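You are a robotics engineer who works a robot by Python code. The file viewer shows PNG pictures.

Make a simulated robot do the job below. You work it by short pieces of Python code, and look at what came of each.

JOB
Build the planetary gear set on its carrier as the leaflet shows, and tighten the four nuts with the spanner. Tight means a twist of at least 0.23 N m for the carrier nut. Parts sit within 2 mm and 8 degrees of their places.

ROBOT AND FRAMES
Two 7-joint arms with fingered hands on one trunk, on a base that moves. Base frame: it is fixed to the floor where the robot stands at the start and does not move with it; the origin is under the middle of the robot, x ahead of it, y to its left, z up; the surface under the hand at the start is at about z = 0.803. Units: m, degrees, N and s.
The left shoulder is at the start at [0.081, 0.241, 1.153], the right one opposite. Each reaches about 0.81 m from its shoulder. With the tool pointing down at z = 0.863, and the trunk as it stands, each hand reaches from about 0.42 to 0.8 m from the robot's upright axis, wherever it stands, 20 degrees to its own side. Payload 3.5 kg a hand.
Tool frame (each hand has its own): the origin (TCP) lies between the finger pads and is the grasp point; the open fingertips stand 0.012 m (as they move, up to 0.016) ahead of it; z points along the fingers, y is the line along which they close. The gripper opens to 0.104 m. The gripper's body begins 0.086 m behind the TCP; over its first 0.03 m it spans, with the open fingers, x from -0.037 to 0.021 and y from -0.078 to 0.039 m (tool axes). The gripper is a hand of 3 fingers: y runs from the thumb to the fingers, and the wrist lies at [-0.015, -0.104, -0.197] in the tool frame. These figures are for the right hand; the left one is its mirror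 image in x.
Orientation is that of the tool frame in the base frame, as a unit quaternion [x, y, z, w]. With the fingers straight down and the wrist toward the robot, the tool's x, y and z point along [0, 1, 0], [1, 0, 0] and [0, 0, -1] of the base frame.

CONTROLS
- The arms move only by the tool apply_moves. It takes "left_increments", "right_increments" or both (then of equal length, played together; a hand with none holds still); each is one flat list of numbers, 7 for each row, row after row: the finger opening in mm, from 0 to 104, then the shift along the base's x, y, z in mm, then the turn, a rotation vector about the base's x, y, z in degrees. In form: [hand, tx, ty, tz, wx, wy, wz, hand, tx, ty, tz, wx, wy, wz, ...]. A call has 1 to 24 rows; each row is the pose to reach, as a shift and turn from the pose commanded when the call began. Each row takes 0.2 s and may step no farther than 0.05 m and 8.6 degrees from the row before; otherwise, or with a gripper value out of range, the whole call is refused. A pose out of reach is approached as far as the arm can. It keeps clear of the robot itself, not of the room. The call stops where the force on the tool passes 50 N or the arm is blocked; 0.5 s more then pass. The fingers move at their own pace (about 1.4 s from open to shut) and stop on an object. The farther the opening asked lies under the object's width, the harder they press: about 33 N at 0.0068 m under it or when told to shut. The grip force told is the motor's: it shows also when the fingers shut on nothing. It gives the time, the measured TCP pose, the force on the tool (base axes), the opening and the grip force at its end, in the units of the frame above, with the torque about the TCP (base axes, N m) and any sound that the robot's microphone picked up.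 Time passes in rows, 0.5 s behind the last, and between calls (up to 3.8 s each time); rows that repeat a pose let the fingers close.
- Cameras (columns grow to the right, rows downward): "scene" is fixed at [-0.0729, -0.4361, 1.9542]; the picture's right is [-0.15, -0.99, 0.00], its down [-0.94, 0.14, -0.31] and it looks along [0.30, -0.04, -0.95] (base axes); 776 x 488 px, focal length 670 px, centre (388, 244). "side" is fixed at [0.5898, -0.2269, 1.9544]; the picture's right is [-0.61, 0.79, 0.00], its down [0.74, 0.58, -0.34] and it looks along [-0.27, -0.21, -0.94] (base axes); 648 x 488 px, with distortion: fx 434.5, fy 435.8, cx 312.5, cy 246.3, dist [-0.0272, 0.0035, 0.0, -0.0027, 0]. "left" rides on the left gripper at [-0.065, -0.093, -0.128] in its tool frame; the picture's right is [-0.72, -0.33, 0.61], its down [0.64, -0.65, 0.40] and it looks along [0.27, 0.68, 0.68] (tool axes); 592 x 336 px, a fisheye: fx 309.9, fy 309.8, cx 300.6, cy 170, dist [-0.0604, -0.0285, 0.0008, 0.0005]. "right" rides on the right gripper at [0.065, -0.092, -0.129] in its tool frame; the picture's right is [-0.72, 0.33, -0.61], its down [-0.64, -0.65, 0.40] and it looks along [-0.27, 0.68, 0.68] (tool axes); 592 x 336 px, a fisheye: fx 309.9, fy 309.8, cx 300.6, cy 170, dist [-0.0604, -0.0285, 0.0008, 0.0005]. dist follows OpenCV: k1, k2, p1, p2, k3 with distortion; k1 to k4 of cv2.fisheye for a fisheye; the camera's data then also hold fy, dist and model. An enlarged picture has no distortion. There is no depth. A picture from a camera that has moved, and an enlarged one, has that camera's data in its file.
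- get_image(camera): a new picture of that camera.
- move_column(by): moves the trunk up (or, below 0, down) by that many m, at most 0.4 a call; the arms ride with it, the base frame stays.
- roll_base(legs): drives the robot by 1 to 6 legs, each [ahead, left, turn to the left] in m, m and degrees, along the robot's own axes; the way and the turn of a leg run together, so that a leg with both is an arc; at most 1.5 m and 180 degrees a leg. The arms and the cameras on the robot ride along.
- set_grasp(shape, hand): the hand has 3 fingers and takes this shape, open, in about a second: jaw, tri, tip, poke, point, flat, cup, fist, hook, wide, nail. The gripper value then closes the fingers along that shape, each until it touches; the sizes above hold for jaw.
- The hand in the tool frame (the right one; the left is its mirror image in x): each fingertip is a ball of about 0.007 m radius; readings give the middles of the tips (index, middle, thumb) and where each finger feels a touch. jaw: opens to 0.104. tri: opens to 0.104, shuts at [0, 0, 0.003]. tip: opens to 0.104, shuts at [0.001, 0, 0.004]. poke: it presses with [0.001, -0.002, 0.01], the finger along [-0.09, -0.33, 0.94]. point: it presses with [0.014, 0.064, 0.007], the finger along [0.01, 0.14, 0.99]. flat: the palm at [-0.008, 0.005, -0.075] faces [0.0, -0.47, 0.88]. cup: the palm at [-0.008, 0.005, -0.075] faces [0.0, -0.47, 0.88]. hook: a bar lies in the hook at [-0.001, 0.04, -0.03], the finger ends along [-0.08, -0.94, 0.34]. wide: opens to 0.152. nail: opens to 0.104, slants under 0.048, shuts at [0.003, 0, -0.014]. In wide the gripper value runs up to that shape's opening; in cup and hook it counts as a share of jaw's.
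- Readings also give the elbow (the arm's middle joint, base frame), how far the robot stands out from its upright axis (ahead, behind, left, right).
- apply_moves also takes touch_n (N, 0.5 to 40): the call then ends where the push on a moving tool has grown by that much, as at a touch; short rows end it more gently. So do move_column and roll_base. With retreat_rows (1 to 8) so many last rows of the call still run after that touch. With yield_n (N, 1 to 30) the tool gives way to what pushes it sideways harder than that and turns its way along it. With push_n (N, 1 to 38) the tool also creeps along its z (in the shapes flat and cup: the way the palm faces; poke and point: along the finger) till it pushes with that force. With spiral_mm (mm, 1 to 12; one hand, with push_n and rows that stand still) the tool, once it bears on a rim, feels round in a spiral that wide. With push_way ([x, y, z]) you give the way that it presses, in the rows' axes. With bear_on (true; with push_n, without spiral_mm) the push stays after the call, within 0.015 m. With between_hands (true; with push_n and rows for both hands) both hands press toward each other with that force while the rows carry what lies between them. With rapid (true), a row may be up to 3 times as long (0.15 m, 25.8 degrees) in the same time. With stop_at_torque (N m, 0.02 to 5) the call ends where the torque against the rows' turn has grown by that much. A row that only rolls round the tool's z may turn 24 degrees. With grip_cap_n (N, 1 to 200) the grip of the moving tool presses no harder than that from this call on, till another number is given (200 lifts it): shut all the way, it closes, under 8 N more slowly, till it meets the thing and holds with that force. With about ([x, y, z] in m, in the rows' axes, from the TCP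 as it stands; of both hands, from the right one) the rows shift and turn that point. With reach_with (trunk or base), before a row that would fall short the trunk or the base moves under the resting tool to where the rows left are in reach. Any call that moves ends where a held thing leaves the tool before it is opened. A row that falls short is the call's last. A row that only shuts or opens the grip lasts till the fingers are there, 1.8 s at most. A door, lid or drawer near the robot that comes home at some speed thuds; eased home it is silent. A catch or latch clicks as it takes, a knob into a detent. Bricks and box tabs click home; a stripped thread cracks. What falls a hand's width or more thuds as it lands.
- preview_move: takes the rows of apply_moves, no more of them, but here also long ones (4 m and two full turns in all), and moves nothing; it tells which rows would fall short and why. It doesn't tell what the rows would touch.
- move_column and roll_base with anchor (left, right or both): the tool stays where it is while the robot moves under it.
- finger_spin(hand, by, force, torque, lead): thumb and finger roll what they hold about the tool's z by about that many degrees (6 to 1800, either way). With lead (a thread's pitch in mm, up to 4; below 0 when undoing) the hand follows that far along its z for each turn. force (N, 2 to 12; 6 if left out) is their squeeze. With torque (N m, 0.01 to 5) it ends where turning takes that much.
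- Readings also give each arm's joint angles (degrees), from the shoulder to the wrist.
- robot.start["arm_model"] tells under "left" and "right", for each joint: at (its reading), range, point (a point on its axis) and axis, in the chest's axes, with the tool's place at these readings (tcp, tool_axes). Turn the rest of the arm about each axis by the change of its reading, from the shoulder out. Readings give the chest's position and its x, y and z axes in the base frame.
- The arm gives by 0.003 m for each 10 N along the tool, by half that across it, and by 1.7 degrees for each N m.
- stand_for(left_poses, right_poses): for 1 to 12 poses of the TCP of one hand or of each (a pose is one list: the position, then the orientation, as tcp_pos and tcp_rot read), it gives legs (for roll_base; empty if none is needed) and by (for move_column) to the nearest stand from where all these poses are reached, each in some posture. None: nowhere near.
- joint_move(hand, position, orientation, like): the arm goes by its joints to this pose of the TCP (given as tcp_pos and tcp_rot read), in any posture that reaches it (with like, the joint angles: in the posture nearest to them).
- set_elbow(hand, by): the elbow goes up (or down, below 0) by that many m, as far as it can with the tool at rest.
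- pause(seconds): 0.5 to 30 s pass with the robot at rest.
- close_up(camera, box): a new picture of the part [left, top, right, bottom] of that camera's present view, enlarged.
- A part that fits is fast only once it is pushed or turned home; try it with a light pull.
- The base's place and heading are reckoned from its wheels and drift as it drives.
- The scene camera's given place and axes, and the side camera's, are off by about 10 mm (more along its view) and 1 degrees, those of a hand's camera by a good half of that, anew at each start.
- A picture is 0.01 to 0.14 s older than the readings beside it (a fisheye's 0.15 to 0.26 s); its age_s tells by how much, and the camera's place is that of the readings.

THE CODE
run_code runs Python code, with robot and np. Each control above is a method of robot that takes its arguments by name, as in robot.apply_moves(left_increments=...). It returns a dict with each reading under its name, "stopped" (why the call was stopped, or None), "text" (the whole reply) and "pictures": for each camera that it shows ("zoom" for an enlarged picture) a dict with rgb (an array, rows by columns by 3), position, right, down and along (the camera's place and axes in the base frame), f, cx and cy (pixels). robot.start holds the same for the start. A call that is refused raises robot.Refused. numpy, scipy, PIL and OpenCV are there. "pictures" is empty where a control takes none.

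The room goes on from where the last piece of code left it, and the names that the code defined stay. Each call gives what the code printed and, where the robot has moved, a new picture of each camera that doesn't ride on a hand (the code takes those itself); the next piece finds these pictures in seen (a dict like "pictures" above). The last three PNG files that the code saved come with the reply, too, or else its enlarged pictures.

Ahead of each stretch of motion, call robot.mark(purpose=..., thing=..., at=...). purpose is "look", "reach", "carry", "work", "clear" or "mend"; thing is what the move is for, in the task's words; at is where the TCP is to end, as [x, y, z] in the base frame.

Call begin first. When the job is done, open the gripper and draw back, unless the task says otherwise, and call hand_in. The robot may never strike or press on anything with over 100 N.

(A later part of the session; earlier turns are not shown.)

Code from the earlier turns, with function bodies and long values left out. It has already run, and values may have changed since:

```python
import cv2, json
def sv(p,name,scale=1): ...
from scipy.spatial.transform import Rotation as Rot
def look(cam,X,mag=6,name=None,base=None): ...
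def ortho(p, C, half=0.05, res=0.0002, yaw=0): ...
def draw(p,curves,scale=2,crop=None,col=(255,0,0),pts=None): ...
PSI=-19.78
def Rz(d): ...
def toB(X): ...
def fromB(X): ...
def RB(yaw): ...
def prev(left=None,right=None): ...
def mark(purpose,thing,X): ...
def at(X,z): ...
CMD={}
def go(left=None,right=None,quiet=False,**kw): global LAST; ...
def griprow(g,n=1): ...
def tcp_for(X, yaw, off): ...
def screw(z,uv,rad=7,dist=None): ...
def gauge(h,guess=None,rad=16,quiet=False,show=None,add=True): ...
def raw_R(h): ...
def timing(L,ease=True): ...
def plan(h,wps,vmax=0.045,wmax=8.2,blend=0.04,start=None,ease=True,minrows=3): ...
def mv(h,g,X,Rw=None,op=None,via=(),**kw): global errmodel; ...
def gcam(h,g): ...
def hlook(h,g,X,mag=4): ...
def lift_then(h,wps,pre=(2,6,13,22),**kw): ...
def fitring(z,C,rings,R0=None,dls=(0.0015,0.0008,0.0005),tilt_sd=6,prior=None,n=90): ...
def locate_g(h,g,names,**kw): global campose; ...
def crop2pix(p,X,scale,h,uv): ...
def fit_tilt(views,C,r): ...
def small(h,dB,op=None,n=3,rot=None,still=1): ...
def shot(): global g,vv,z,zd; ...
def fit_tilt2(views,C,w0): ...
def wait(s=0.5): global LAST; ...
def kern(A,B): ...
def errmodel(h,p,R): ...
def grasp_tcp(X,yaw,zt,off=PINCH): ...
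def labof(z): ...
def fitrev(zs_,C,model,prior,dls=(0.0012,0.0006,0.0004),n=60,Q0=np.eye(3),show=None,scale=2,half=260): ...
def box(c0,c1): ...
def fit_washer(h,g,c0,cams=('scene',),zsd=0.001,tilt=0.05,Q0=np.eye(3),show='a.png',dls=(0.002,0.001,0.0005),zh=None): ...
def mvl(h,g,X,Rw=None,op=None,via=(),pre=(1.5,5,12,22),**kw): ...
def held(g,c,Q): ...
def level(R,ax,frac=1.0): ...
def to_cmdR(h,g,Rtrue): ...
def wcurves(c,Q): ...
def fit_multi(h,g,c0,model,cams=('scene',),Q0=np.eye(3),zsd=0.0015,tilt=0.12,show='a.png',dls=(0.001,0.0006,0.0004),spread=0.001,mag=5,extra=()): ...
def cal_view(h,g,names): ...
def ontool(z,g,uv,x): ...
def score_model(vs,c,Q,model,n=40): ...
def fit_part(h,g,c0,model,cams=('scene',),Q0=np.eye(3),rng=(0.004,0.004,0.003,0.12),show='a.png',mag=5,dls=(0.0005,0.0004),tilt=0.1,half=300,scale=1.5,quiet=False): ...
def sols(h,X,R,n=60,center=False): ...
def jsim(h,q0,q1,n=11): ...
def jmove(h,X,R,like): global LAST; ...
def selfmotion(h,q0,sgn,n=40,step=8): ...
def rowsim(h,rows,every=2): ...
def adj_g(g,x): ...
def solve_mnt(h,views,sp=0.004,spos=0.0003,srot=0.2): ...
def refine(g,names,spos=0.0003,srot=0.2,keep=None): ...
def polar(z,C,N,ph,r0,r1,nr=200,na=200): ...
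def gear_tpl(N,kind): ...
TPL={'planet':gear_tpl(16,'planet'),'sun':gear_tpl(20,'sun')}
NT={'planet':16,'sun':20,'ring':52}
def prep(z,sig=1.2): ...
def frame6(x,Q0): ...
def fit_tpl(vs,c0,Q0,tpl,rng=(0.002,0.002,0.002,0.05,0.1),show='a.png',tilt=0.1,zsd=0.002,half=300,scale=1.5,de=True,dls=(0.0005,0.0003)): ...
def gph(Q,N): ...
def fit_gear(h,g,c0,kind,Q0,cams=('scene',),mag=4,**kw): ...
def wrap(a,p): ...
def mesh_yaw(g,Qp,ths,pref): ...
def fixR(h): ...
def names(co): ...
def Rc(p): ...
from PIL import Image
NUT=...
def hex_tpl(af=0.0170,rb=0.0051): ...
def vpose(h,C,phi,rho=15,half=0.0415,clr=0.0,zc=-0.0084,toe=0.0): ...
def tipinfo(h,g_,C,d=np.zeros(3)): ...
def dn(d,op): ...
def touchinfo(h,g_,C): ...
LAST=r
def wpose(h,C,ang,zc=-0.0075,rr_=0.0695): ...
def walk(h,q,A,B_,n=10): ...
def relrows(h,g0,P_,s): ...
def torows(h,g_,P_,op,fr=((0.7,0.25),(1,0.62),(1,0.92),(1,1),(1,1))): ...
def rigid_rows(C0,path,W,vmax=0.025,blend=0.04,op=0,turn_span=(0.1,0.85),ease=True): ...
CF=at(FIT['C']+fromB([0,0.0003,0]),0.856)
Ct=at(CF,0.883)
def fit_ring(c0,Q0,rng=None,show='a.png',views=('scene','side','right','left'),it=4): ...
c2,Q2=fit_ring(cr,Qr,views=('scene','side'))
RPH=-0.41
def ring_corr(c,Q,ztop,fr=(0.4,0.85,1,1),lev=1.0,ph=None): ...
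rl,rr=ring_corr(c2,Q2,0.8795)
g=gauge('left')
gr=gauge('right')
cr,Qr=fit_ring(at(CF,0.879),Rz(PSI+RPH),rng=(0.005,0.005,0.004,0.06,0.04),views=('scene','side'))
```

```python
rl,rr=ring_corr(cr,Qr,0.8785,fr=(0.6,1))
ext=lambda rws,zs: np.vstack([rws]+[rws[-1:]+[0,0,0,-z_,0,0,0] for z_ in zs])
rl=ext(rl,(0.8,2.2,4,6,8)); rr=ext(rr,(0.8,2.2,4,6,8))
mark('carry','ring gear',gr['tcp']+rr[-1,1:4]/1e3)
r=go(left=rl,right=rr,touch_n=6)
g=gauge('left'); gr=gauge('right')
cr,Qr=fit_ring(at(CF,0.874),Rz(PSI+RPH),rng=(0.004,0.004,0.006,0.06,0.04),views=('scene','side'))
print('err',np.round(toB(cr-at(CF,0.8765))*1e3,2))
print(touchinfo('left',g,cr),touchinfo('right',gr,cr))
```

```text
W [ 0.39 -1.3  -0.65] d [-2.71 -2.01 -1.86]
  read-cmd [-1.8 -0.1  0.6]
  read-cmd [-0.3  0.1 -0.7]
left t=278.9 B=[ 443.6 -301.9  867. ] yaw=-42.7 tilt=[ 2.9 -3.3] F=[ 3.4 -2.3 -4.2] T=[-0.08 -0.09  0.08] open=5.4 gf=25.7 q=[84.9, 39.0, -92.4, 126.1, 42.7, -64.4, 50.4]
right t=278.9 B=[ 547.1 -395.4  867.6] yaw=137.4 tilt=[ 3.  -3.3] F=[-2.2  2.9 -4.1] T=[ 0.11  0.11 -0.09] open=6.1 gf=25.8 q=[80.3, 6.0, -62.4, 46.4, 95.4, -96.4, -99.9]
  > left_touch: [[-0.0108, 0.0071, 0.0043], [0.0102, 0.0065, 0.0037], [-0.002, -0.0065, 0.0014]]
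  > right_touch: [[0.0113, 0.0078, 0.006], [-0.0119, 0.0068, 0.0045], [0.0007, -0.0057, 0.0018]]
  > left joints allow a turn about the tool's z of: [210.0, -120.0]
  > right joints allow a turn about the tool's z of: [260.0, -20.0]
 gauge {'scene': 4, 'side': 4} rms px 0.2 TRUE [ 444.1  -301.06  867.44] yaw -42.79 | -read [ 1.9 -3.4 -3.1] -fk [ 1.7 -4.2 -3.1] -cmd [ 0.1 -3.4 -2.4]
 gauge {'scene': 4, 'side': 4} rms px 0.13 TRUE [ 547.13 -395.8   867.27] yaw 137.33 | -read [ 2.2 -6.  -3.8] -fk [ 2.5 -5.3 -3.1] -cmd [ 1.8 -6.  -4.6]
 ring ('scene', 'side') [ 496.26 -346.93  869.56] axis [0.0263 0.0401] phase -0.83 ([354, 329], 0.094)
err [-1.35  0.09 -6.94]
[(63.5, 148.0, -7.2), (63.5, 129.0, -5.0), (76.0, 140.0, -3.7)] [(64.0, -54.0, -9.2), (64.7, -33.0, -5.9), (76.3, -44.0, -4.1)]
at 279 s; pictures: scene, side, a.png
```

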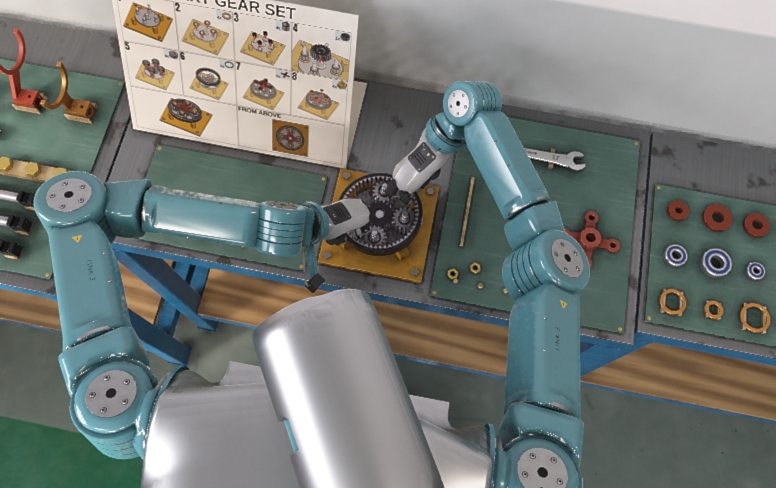

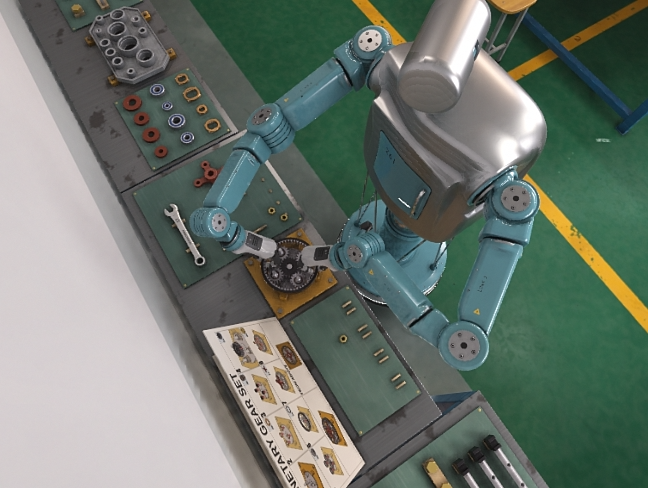

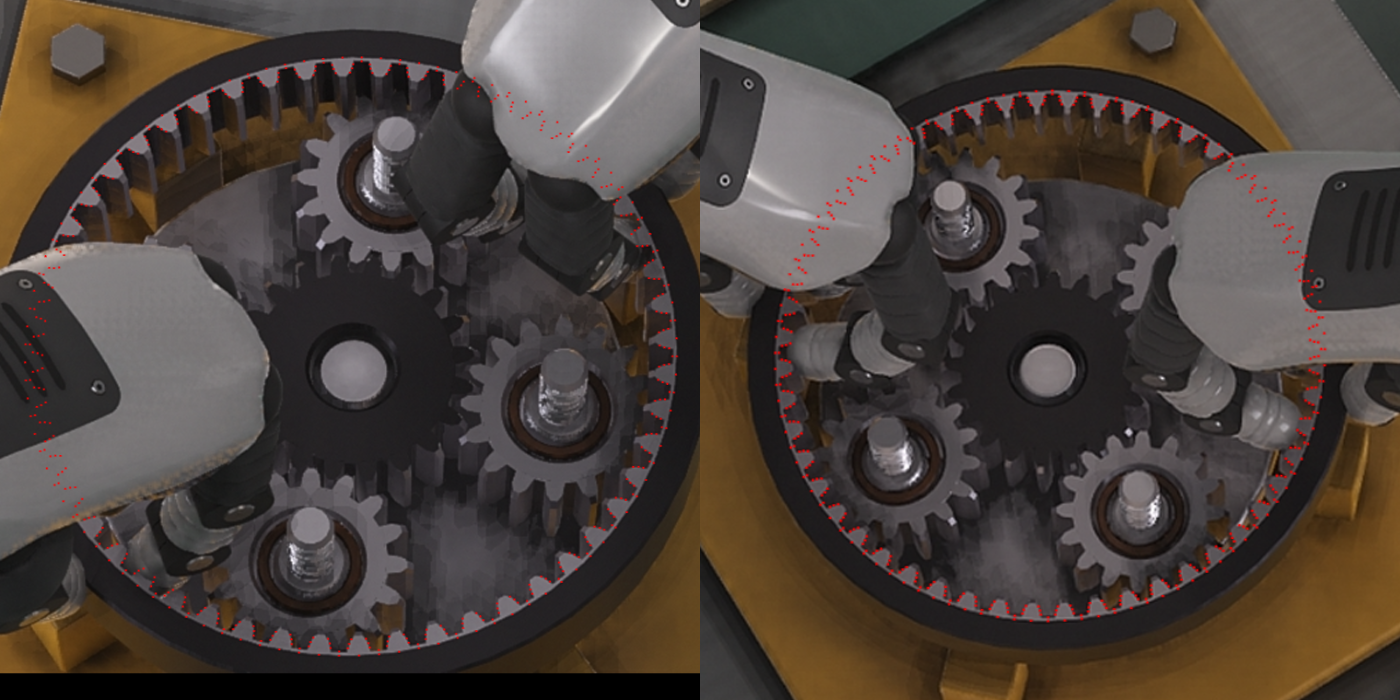

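```python
d=fromB([1.2,0.4,0])
rows=np.array([[0,d[0]*a,d[1]*a,-z_,0,0,0] for a,z_ in((0.5,1.5),(1,4),(1,6.5),(1,9),(1,11),(1,12.5))])
mark('carry','ring gear',gr['tcp']+rows[-1,1:4]/1e3)
r=go(left=rows,right=rows,touch_n=5)
g=gauge('left'); gr=gauge('right')
cr,Qr=fit_ring(at(CF,0.859),Rz(PSI+RPH),rng=(0.003,0.003,0.006,0.06,0.03),views=('scene','side'))
print('err',np.round(toB(cr-at(CF,0.8565))*1e3,2))
print(touchinfo('left',g,cr),touchinfo('right',gr,cr))
```

```text
(resync)
  read-cmd [-3.6 -3.4  4. ]
  (resync)
  read-cmd [-1.1 -2.6  2.7]
left t=280.8 B=[ 443.  -304.7  858. ] yaw=-43.4 tilt=[ 2.7 -3.1] F=[-1.7 -6.3 -3. ] T=[-0.05 -0.04 -0.11] open=5.5 gf=26.2 q=[83.7, 38.6, -92.9, 125.3, 41.6, -63.4, 50.0]
right t=280.8 B=[ 547.6 -397.7  858.5] yaw=137.6 tilt=[ 3.  -3.5] F=[-2.7 -1.7 -4.1] T=[ 0.01 -0.01  0.09] open=7.1 gf=25.5 q=[79.9, 5.1, -62.6, 44.4, 94.7, -96.0, -101.6]
  > left_touch: [[-0.001, 0.0063, 0.004], [0.0098, 0.0063, 0.0034], [-0.0002, -0.0064, 0.0015]]
  > right_touch: [[0.0047, 0.007, 0.0043], [-0.013, 0.0066, 0.0031], [0.0003, -0.0057, 0.0025]]
  > left joints allow a turn about the tool's z of: [210.0, -120.0]
  > right joints allow a turn about the tool's z of: [180.0, -20.0]
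  > stopped in row 6 (left hand): the force on the tool changed by as much as was asked; the commanded pose now lies on the row's line, as far along as the tool got
  STOPPED stopped in row 6 (left hand): the force on the tool changed by as much as was asked; the commanded pose now lies on the row's line, as far along as the tool got
 gauge {'scene': 4, 'side': 4} rms px 0.17 TRUE [ 442.2  -304.65  857.81] yaw -43.42 | -read [ 0.6 -4.1 -3.6] -fk [ 0.7 -4.  -2.7] -cmd [ 0.7 -4.  -3.1]
 gauge {'scene': 4, 'side': 4} rms px 0.15 TRUE [ 547.96 -396.62  857.83] yaw 137.54 | -read [ 2.6 -4.5 -4.2] -fk [ 1.9 -5.7 -2.7] -cmd [ 2.3 -5.1 -3.4]
 ring ('scene', 'side') [ 499.43 -345.26  859.82] axis [0.0247 0.0372] phase -0.57 ([341, 338], 0.091)
err [1.83 1.75 3.32]
[(64.0, 146.0, -6.0), (63.2, 136.0, -4.7), (76.5, 144.0, -3.6)] [(64.2, -51.0, -6.7), (64.4, -35.0, -4.1), (76.4, -46.0, -4.5)]
at 281 s; pictures: scene, side, a.png
```

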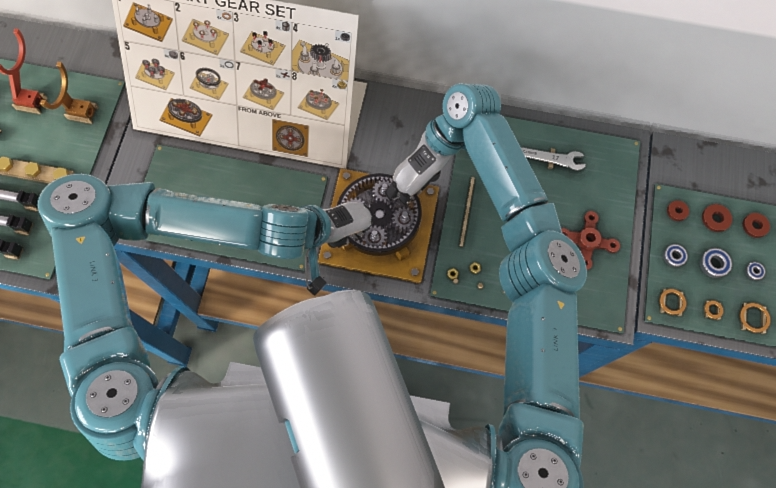

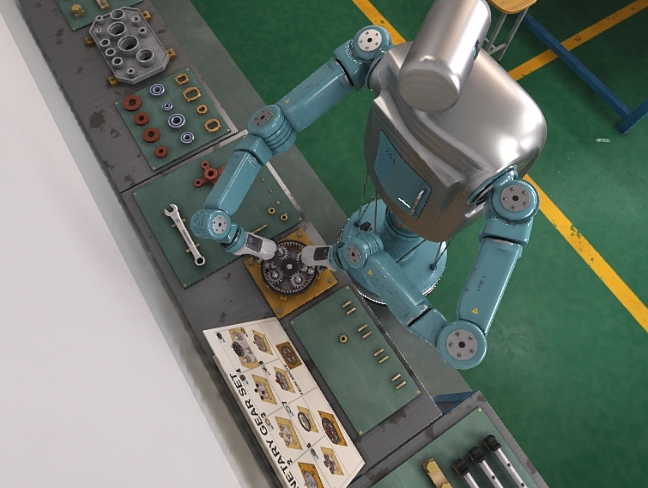

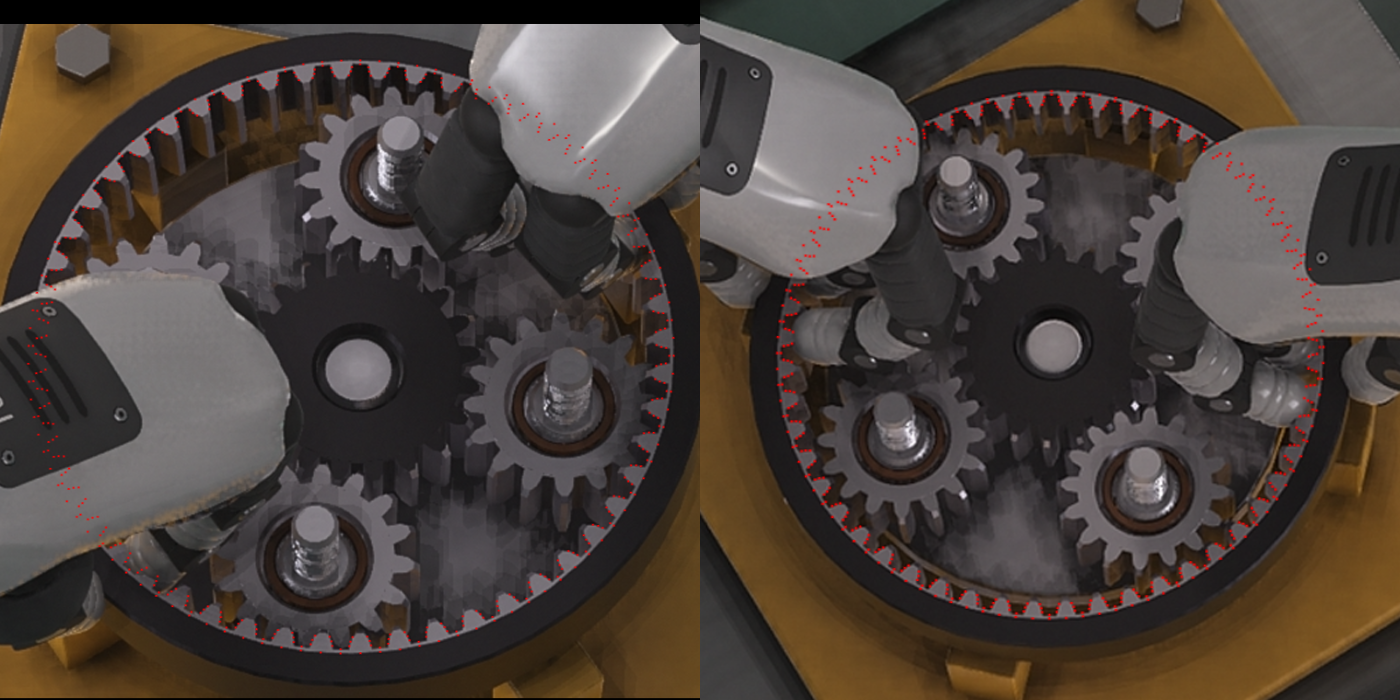

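```python
mark('clear','ring gear',gr['tcp']+[0,0,0.04])
rows=np.array([[o_,0,0,z_,0,0,0] for o_,z_ in((16,0),(16,0),(17,0.5),(20,4),(22,13),(22,27),(22,38),(22,41))])
r=go(left=rows,right=rows)
g=gauge('left'); gr=gauge('right')
cr,Qr=fit_ring(at(CF,0.857),Rz(PSI+RPH),rng=(0.002,0.002,0.003,0.04,0.03),views=('scene','side'))
print('err',np.round(toB(cr-at(CF,0.8565))*1e3,2))
SP=fromB([0.5407,-0.726,0.826])
a=look('scene',SP,5); b=look('side',SP,5)
sv(np.hstack([ortho(a,at(SP,0.811),0.065,0.0002,PSI),ortho(b,at(SP,0.811),0.065,0.0002,PSI)]),'b.png',1.2)
```

```text
(resync)
  read-cmd [1.6 4.4 0.9]
  read-cmd [-0.8  0.   1.2]
left t=284.2 B=[ 444.5 -300.4  899.5] yaw=-42.9 tilt=[ 3.2 -3.2] F=[-0.1 -0.1  0.5] T=[-0.01 -0.    0.03] open=23.6 gf=0.0 q=[88.3, 39.2, -89.2, 127.6, 48.7, -67.5, 49.0]
right t=284.2 B=[ 547.2 -397.   900. ] yaw=137.4 tilt=[ 2.9 -3.6] F=[-0.6 -0.1 -0.3] T=[ 0.01 -0.02 -0.01] open=21.9 gf=0.1 q=[82.6, 6.2, -60.5, 48.2, 95.7, -99.1, -97.0]
  > left joints allow a turn about the tool's z of: [210.0, -120.0]
  > right joints allow a turn about the tool's z of: [270.0, -20.0]
 gauge {'scene': 4, 'side': 4} rms px 0.23 TRUE [ 444.19 -300.32  899.27] yaw -42.98 | -read [ 1.1 -4.1 -3.6] -fk [ 1.9 -3.7 -3.9] -cmd [ 1.5 -3.9 -3.8]
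 gauge {'scene': 4, 'side': 4} rms px 0.16 TRUE [ 548.18 -395.57  898.57] yaw 137.42 | -read [ 3.2 -4.1 -4.9] -fk [ 2.5 -5.1 -3.7] -cmd [ 2.5 -4.  -3.7]
 ring ('scene', 'side') [ 499.26 -345.74  856.65] axis [-0.0003  0.0001] phase -0.03 ([341, 363], 0.09)
err [1.65 1.27 0.15]
at 284 s; pictures: scene, side, a.png, b.png
```

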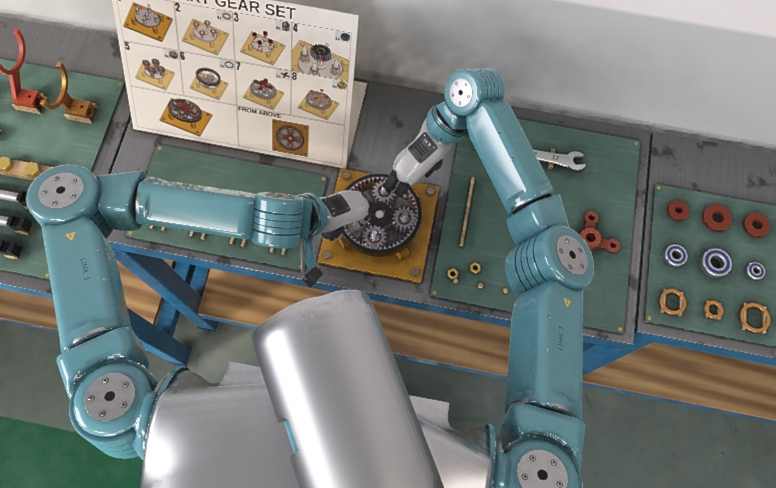

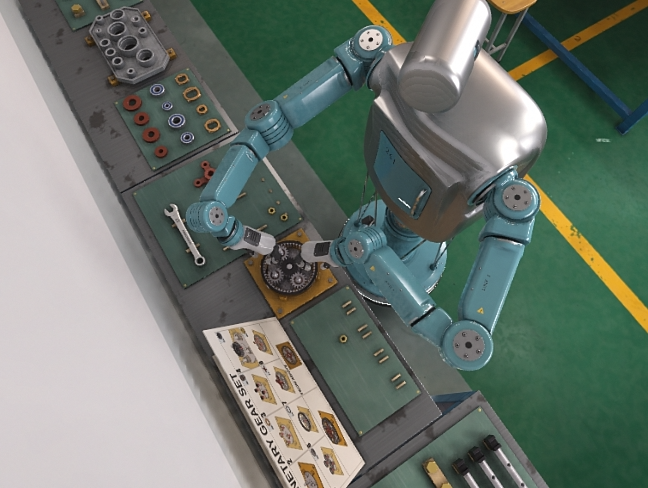

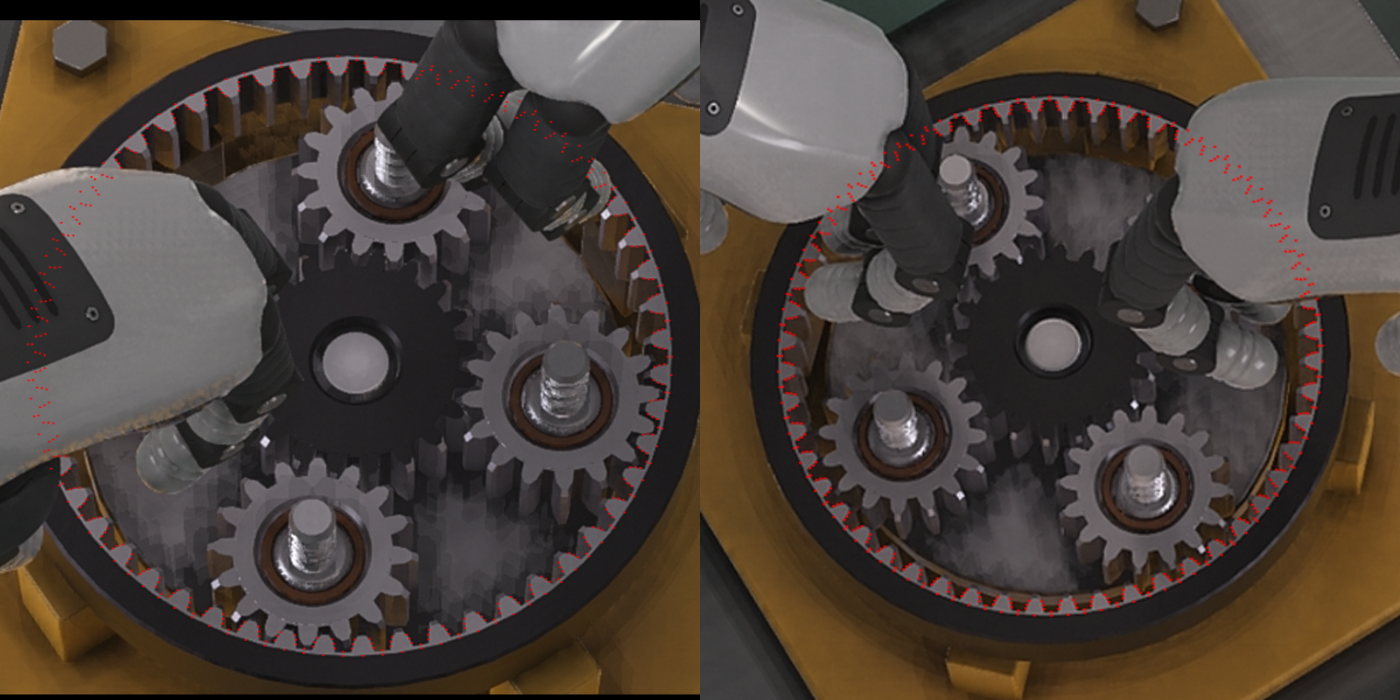

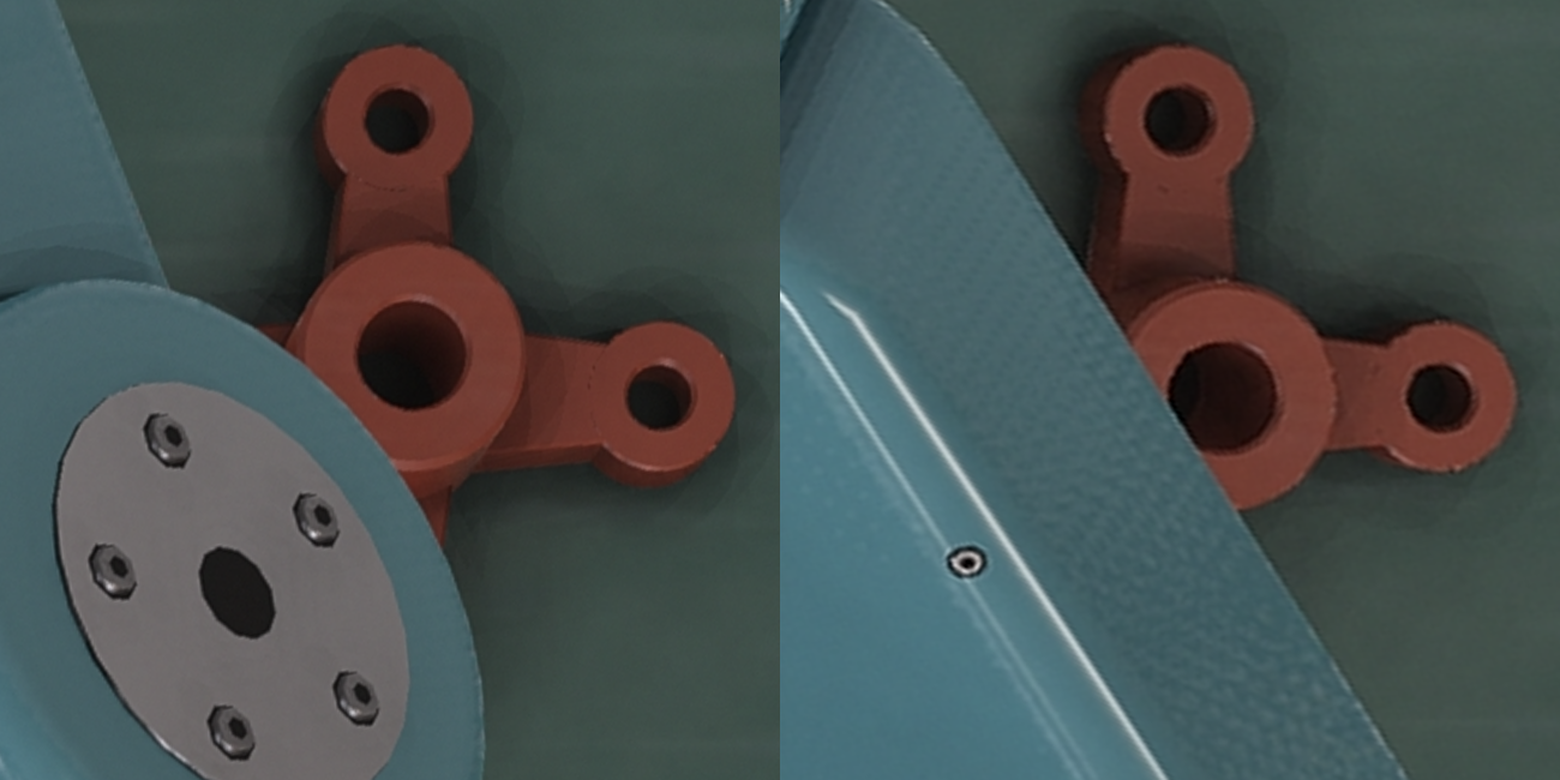

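```python
e=toB(cr-CF); ang=np.degrees(np.arctan2(e[1],e[0])); print(ang)
nrm=fromB([np.cos(np.radians(ang)),np.sin(np.radians(ang)),0])
RLn=RB(-49.8); ixt=np.array(LAST['left_fingertips'])[0]; print(ixt)
XL=at(cr+nrm*0.0855,0.8485)-RLn@ixt
CMD['left']=(CMD['left'][0],g['Rt']); CMD['right']=(CMD['right'][0],gr['Rt'])
mark('mend','ring gear',XL)
rl=mv('left',g,XL,RLn,22,via=[(at(XL,0.902),RLn,22,0.018)],vmax=0.03)
SP=fromB([0.5407,-0.726,0.826]); YS=43.5
XS=grasp_tcp(SP,YS,0.848,np.array([-0.0012,0.001,0]))
rr=mv('right',gr,XS,YS,50,via=[(at(gr['tcp']*0.6+XS*0.4,0.905),100,40,0.06),(at(XS,0.88),YS,50,0.03)],vmax=0.04)
print(len(rl),len(rr)); rowsim('right',rr,3); prev(left=rl,right=rr)
r=go(left=rl,right=rr)
g=gauge('left'); gr=gauge('right')
print(tipinfo('left',g,cr))
sv(np.hstack([hlook('left',g,g['tcp'],3)['rgb'],hlook('right',gr,SP,2)['rgb']]),'b.png',1.2)
```

```text
37.63281107421676
[-0.0052  0.0186  0.0037]
8 15
   [ 81  10 -60  52  96 -98 -93] [ 0.38 -0.62  1.07] 0.0
   [ 75  27 -55  71  97 -91 -72] [ 0.35 -0.71  1.05] 0.0
   [ 68  43 -50  84  96 -82 -55] [ 0.3  -0.79  1.05] 0.0
   [ 60  58 -45  91  93 -70 -41] [ 0.24 -0.84  1.06] 0.0
   [ 52  67 -44  92  90 -58 -29] [ 0.2  -0.87  1.07] 0.0
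   [ 50  66 -44  91  90 -56 -30] [ 0.2  -0.87  1.06] 0.0
15 rows: every row is in reach
left fingertips at the last pose, as now bent (base frame): [[0.434, -0.464, 0.851], [0.45, -0.458, 0.851], [0.427, -0.427, 0.852]]
right fingertips at the last pose, as now bent (base frame): [[0.278, -0.847, 0.847], [0.284, -0.863, 0.847], [0.246, -0.868, 0.848]]
  read-cmd [ 1.5  0.  -0.7]
  read-cmd [ 1.   1.8 -1.2]
left t=287.5 B=[ 560.4 -276.2  851.9] yaw=-49.4 tilt=[-0.3 -0.2] F=[-0.4  0.1 -0.1] T=[-0.03 -0.02 -0.03] open=23.6 gf=0.0 q=[85.3, 35.5, -89.0, 93.3, 71.1, -46.5, 11.1]
right t=287.5 B=[ 540.1 -725.3  846.8] yaw=43.4 tilt=[-0.1 -0.1] F=[-0.6 -0.   0.3] T=[ 0.04 -0.04  0.  ] open=47.9 gf=0.1 q=[50.7, 65.8, -44.7, 91.3, 89.1, -56.1, -29.8]
  > left joints allow a turn about the tool's z of: [80.0, -160.0]
  > right joints allow a turn about the tool's z of: [190.0, -130.0]
 gauge {'scene': 4, 'side': 4} rms px 0.2 TRUE [ 561.99 -276.31  850.9 ] yaw -49.48 | -read [ 2.7 -4.5 -4.6] -fk [ 1.2 -3.7 -3.4] -cmd [ 4.2 -4.5 -5.3]
 gauge {'scene': 4, 'side': 4} rms px 0.12 TRUE [ 539.73 -725.23  847.24] yaw 43.44 | -read [ 0.4 -5.7 -3.3] -fk [ 0.4 -4.6 -3.4] -cmd [ 1.4 -3.9 -4.5]
(array([ 87.8, 104. ,  97.6]), array([36., 37., 59.]), array([-9.4, -9.6, -8.6]))
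at 288 s; pictures: scene, side, b.png
```

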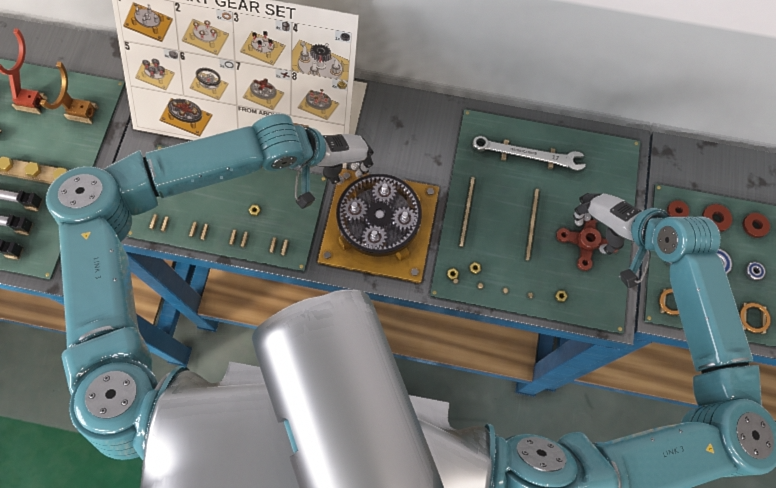

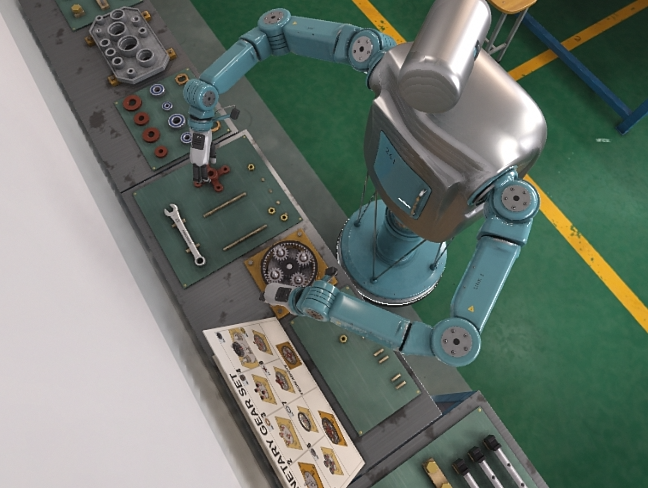

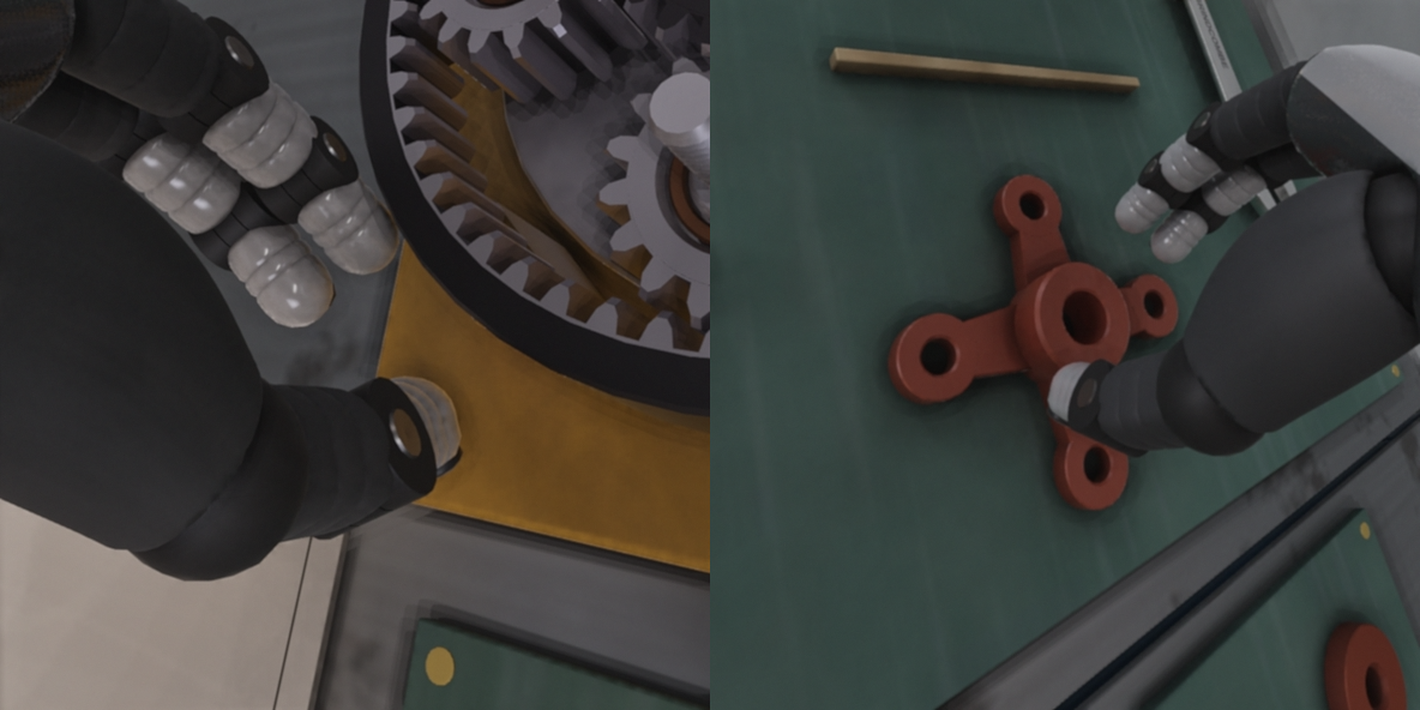

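```python
def spider_tpl(rh=0.0055,rb=0.0125,hz=0.0148,rH=0.018,rB=0.0092):
    P=[];T_=[]
    for k in range(4):
        a0=np.pi/2*k; c=0.045*np.array([np.cos(a0),np.sin(a0),0])
        for a in np.linspace(0,2*np.pi,24,endpoint=False): P.append(c+[rh*np.cos(a),rh*np.sin(a),-0.0004]); T_.append([-np.sin(a),np.cos(a),0])
        for a in a0+np.linspace(-2.1,2.1,20): P.append(c+[rb*np.cos(a),rb*np.sin(a),-0.0003]); T_.append([-np.sin(a),np.cos(a),0])
    for a in np.linspace(0,2*np.pi,30,endpoint=False):
        P.append([rH*np.cos(a),rH*np.sin(a),hz-0.0003]); T_.append([-np.sin(a),np.cos(a),0])
        P.append([rB*np.cos(a),rB*np.sin(a),hz-0.0004]); T_.append([-np.sin(a),np.cos(a),0])
    return np.array(P),np.array(T_,float)
TPL['spider']=spider_tpl(); NT['spider']=4
cs_,Qs_=fit_gear('right',gr,at(SP,0.811),'spider',-1.5,cams=('scene','side'),mag=2.5,rng=(0.001,0.001,0.001,0.01,0.02),half=400,scale=1.5)
Image.open('a.png').resize((1800,600)).save('a.png')
```

```text
spider B [ 540.71 -726.08  810.92] axis [ 0.002 -0.01 ] phase -1.37 off [-1.22  0.16 36.32] ax [-0.011 -0.006] ([196, 136, 164], 0.186)
at 288 s; pictures: a.png
```

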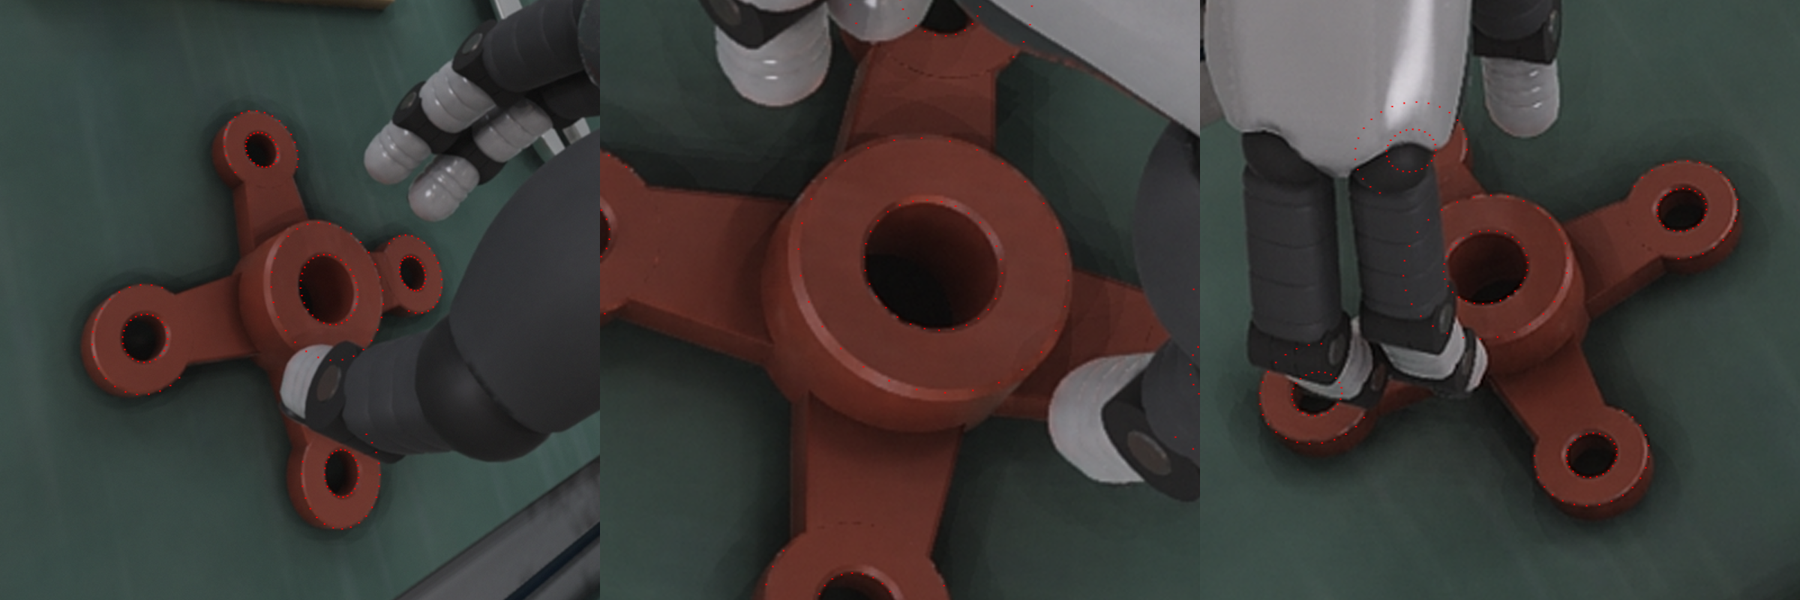

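```python
d=-nrm*8.0+g['Rt']@np.array([0,-3.0,0])
dy=g['Rt']@np.array([0,-3.0,0])
mark('mend','ring gear',g['tcp']+d/1e3)
rl=np.array([[22,*(dy*a-nrm*b),0,0,0] for a,b in((0.8,2),(1,4.2),(1,6),(1,7.3),(1,8),(1,8))])
dz=0.8225-gr['tcp'][2]
rr=np.array([[50,0,0,dz*1e3*f_,0,0,0] for f_ in(0.25,0.6,0.88,1,1,1)])
r=go(left=rl,right=rr)
print(r.get('left_mean force'))
gr=gauge('right')
cr,Qr=fit_ring(cr,Qr,rng=(0.003,0.003,0.001,0.005,0.02),views=('scene','side'),show=None)
print('err',np.round(toB(cr-CF)*1e3,2))
cs_,Qs_=fit_gear('right',gr,cs_,'spider',Qs_,cams=('scene','side'),mag=2.5,rng=(0.001,0.001,0.001,0.01,0.02),half=400,scale=1.5,show=None)
sv(np.hstack([hlook('left',g,g['tcp'],3)['rgb'],hlook('right',gr,SP,3)['rgb']]),'b.png',1.2)
```

```text
read-cmd [ 2.7  0.2 -0.1]
  read-cmd [ 0.1  1.7 -0.4]
left t=288.8 B=[ 553.4 -278.6  852.5] yaw=-49.6 tilt=[-0.4 -0.1] F=[0.6 1.2 0.2] T=[ 0.03 -0.01  0.04] open=23.0 gf=0.1 q=[85.1, 36.3, -89.0, 95.8, 69.6, -47.0, 13.0]
right t=288.8 B=[ 539.1 -725.4  822.9] yaw=43.4 tilt=[-0.2 -0.1] F=[0.2 0.2 0.3] T=[0.01 0.03 0.  ] open=47.9 gf=0.1 q=[48.4, 64.5, -45.3, 89.5, 88.6, -53.5, -31.7]
  > left_touch: [[-0.0116, 0.0225, -0.0004], -, -]
  > left joints allow a turn about the tool's z of: [90.0, -170.0]
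  > right joints allow a turn about the tool's z of: [200.0, -100.0]
None
 gauge {'scene': 4, 'side': 4} rms px 0.11 TRUE [ 539.09 -725.26  822.62] yaw 43.47 | -read [ 0.7 -5.6 -4. ] -fk [ 0.6 -5.2 -3.3] -cmd [ 0.7 -3.9 -4.4]
 ring ('scene', 'side') [ 496.67 -347.74  856.66] axis [-0.0002 -0.0002] phase -0.08 ([466, 347], 0.074)
err [-0.94 -0.73  0.66]
 spider B [ 540.73 -726.08  811.28] axis [-0.003 -0.002] phase -1.51 off [-1.7   0.65 11.35] ax [-0.002 -0.005] ([179, 133, 139], 0.148)
at 289 s; pictures: scene, side, b.png
```

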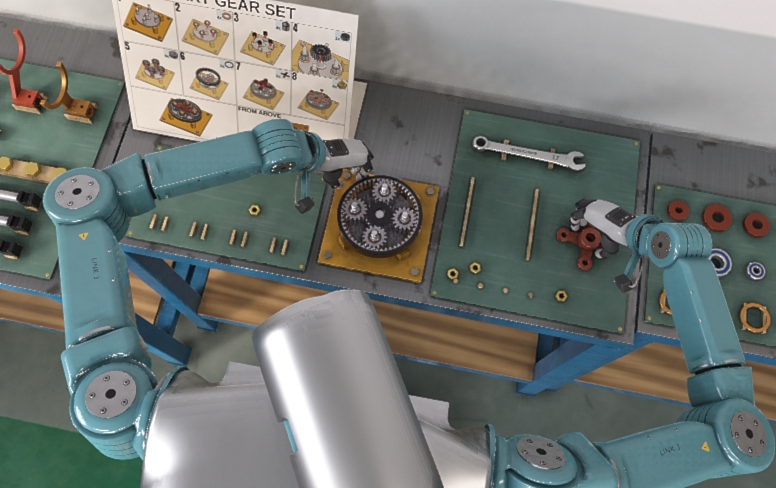

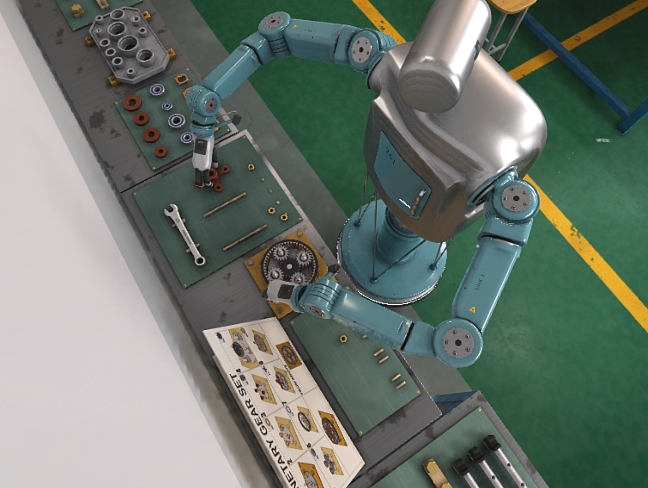

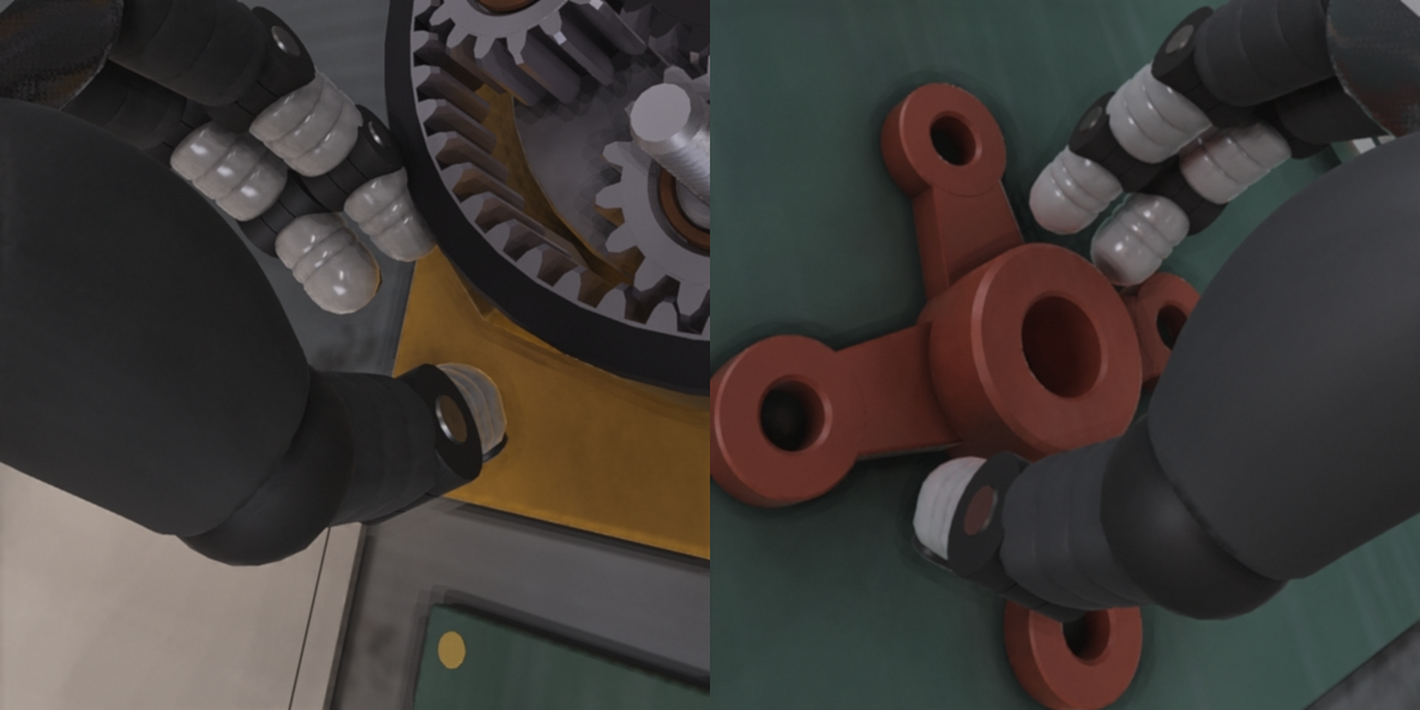

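```python
g['tcp']=g['tcp']+rl[-1,1:4]/1e3
Xp=at(NUT['n1'],0.860)
mark('reach','spider',gr['tcp'])
rl=mv('left',g,Xp,RLn,30,via=[(g['tcp']+nrm*0.012+[0,0,0.004],RLn,22,0.006),(at(g['tcp']+fromB([0,0.05,0]),0.875),RLn,24,0.03)],vmax=0.04)
rr=griprow(0,len(rl))
print(np.round(rl,1))
r=go(left=rl,right=rr,grip_cap_n=20)
g=gauge('left'); gr=gauge('right')
cs_,Qs_=fit_gear('right',gr,cs_,'spider',Qs_,cams=('scene','side'),mag=2.5,rng=(0.002,0.002,0.001,0.02,0.05),half=400,scale=1.5,show=None)
print(np.round(np.array(r['right_fingertips'])*1e3,1).tolist())
cr,Qr=fit_ring(cr,Qr,views=('scene','side'),show=None); print('err',np.round(toB(cr-CF)*1e3,2))
sv(hlook('right',gr,SP,3)['rgb'],'b.png',1.2)
```

```text
[[ 22.2  12.    7.9   6.    0.   -0.    0. ]
 [ 23.6  14.9  38.   18.6   0.   -0.    0. ]
 [ 25.2   9.7  73.6  21.1   0.   -0.    0. ]
 [ 26.8   0.2 108.5  17.1   0.   -0.    0. ]
 [ 28.4  -9.3 143.5  13.1   0.   -0.    0. ]
 [ 29.4 -15.4 166.1  10.5   0.   -0.    0. ]
 [ 29.9 -18.3 176.6   9.3   0.   -0.    0. ]
 [ 30.  -18.9 179.1   9.1   0.   -0.    0. ]]
  read-cmd [-0.1  0.9  0.1]
  read-cmd [-0.1  1.6 -0.3]
left t=290.9 B=[ 472.6 -116.1  861.7] yaw=-49.7 tilt=[-0.4 -0.1] F=[-0.4  0.5 -1.3] T=[-0.02 -0.01 -0.01] open=30.6 gf=0.1 q=[84.1, 69.5, -89.5, 114.8, 82.9, -42.3, -6.3]
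right t=290.9 B=[ 538.9 -725.4  823. ] yaw=43.4 tilt=[-0.2 -0.1] F=[-0.1  1.4 -0.5] T=[0.03 0.03 0.01] open=29.8 gf=16.6 q=[48.4, 64.6, -45.2, 89.6, 88.6, -53.5, -31.7]
  > right_touch: [[0.0043, 0.0144, 0.0035], [-0.0092, 0.0176, 0.0043], [-0.0001, -0.018, 0.0029]]
  > left joints allow a turn about the tool's z of: [170.0, -150.0]
  > right joints allow a turn about the tool's z of: [200.0, -100.0]
 gauge {'scene': 4, 'side': 4} rms px 0.14 TRUE [ 473.25 -115.59  861.97] yaw -49.75 | -read [ 2.3 -4.2 -3.3] -fk [ 1.4 -4.5 -3.8] -cmd [ 2.2 -3.3 -3.3]
 gauge {'scene': 4, 'side': 4} rms px 0.1 TRUE [ 538.81 -725.23  822.85] yaw 43.46 | -read [ 0.6 -5.5 -3.8] -fk [ 0.3 -4.7 -3.6] -cmd [ 0.5 -3.9 -4.2]
 spider B [ 543.74 -727.62  811.8 ] axis [-0.01  -0.026] phase -0.05 off [-5.1   1.94 11.07] ax [-0.015 -0.027] ([66, 69, 84], 0.136)
[[5.9, 17.4, 4.5], [-10.9, 22.8, 4.1], [1.2, -23.3, 3.0]]
 ring ('scene', 'side') [ 496.66 -347.76  856.69] axis [-0.0004 -0.0003] phase -0.08 ([468, 451], 0.083)
err [-0.95 -0.75  0.69]
at 291 s; pictures: scene, side, b.png
```

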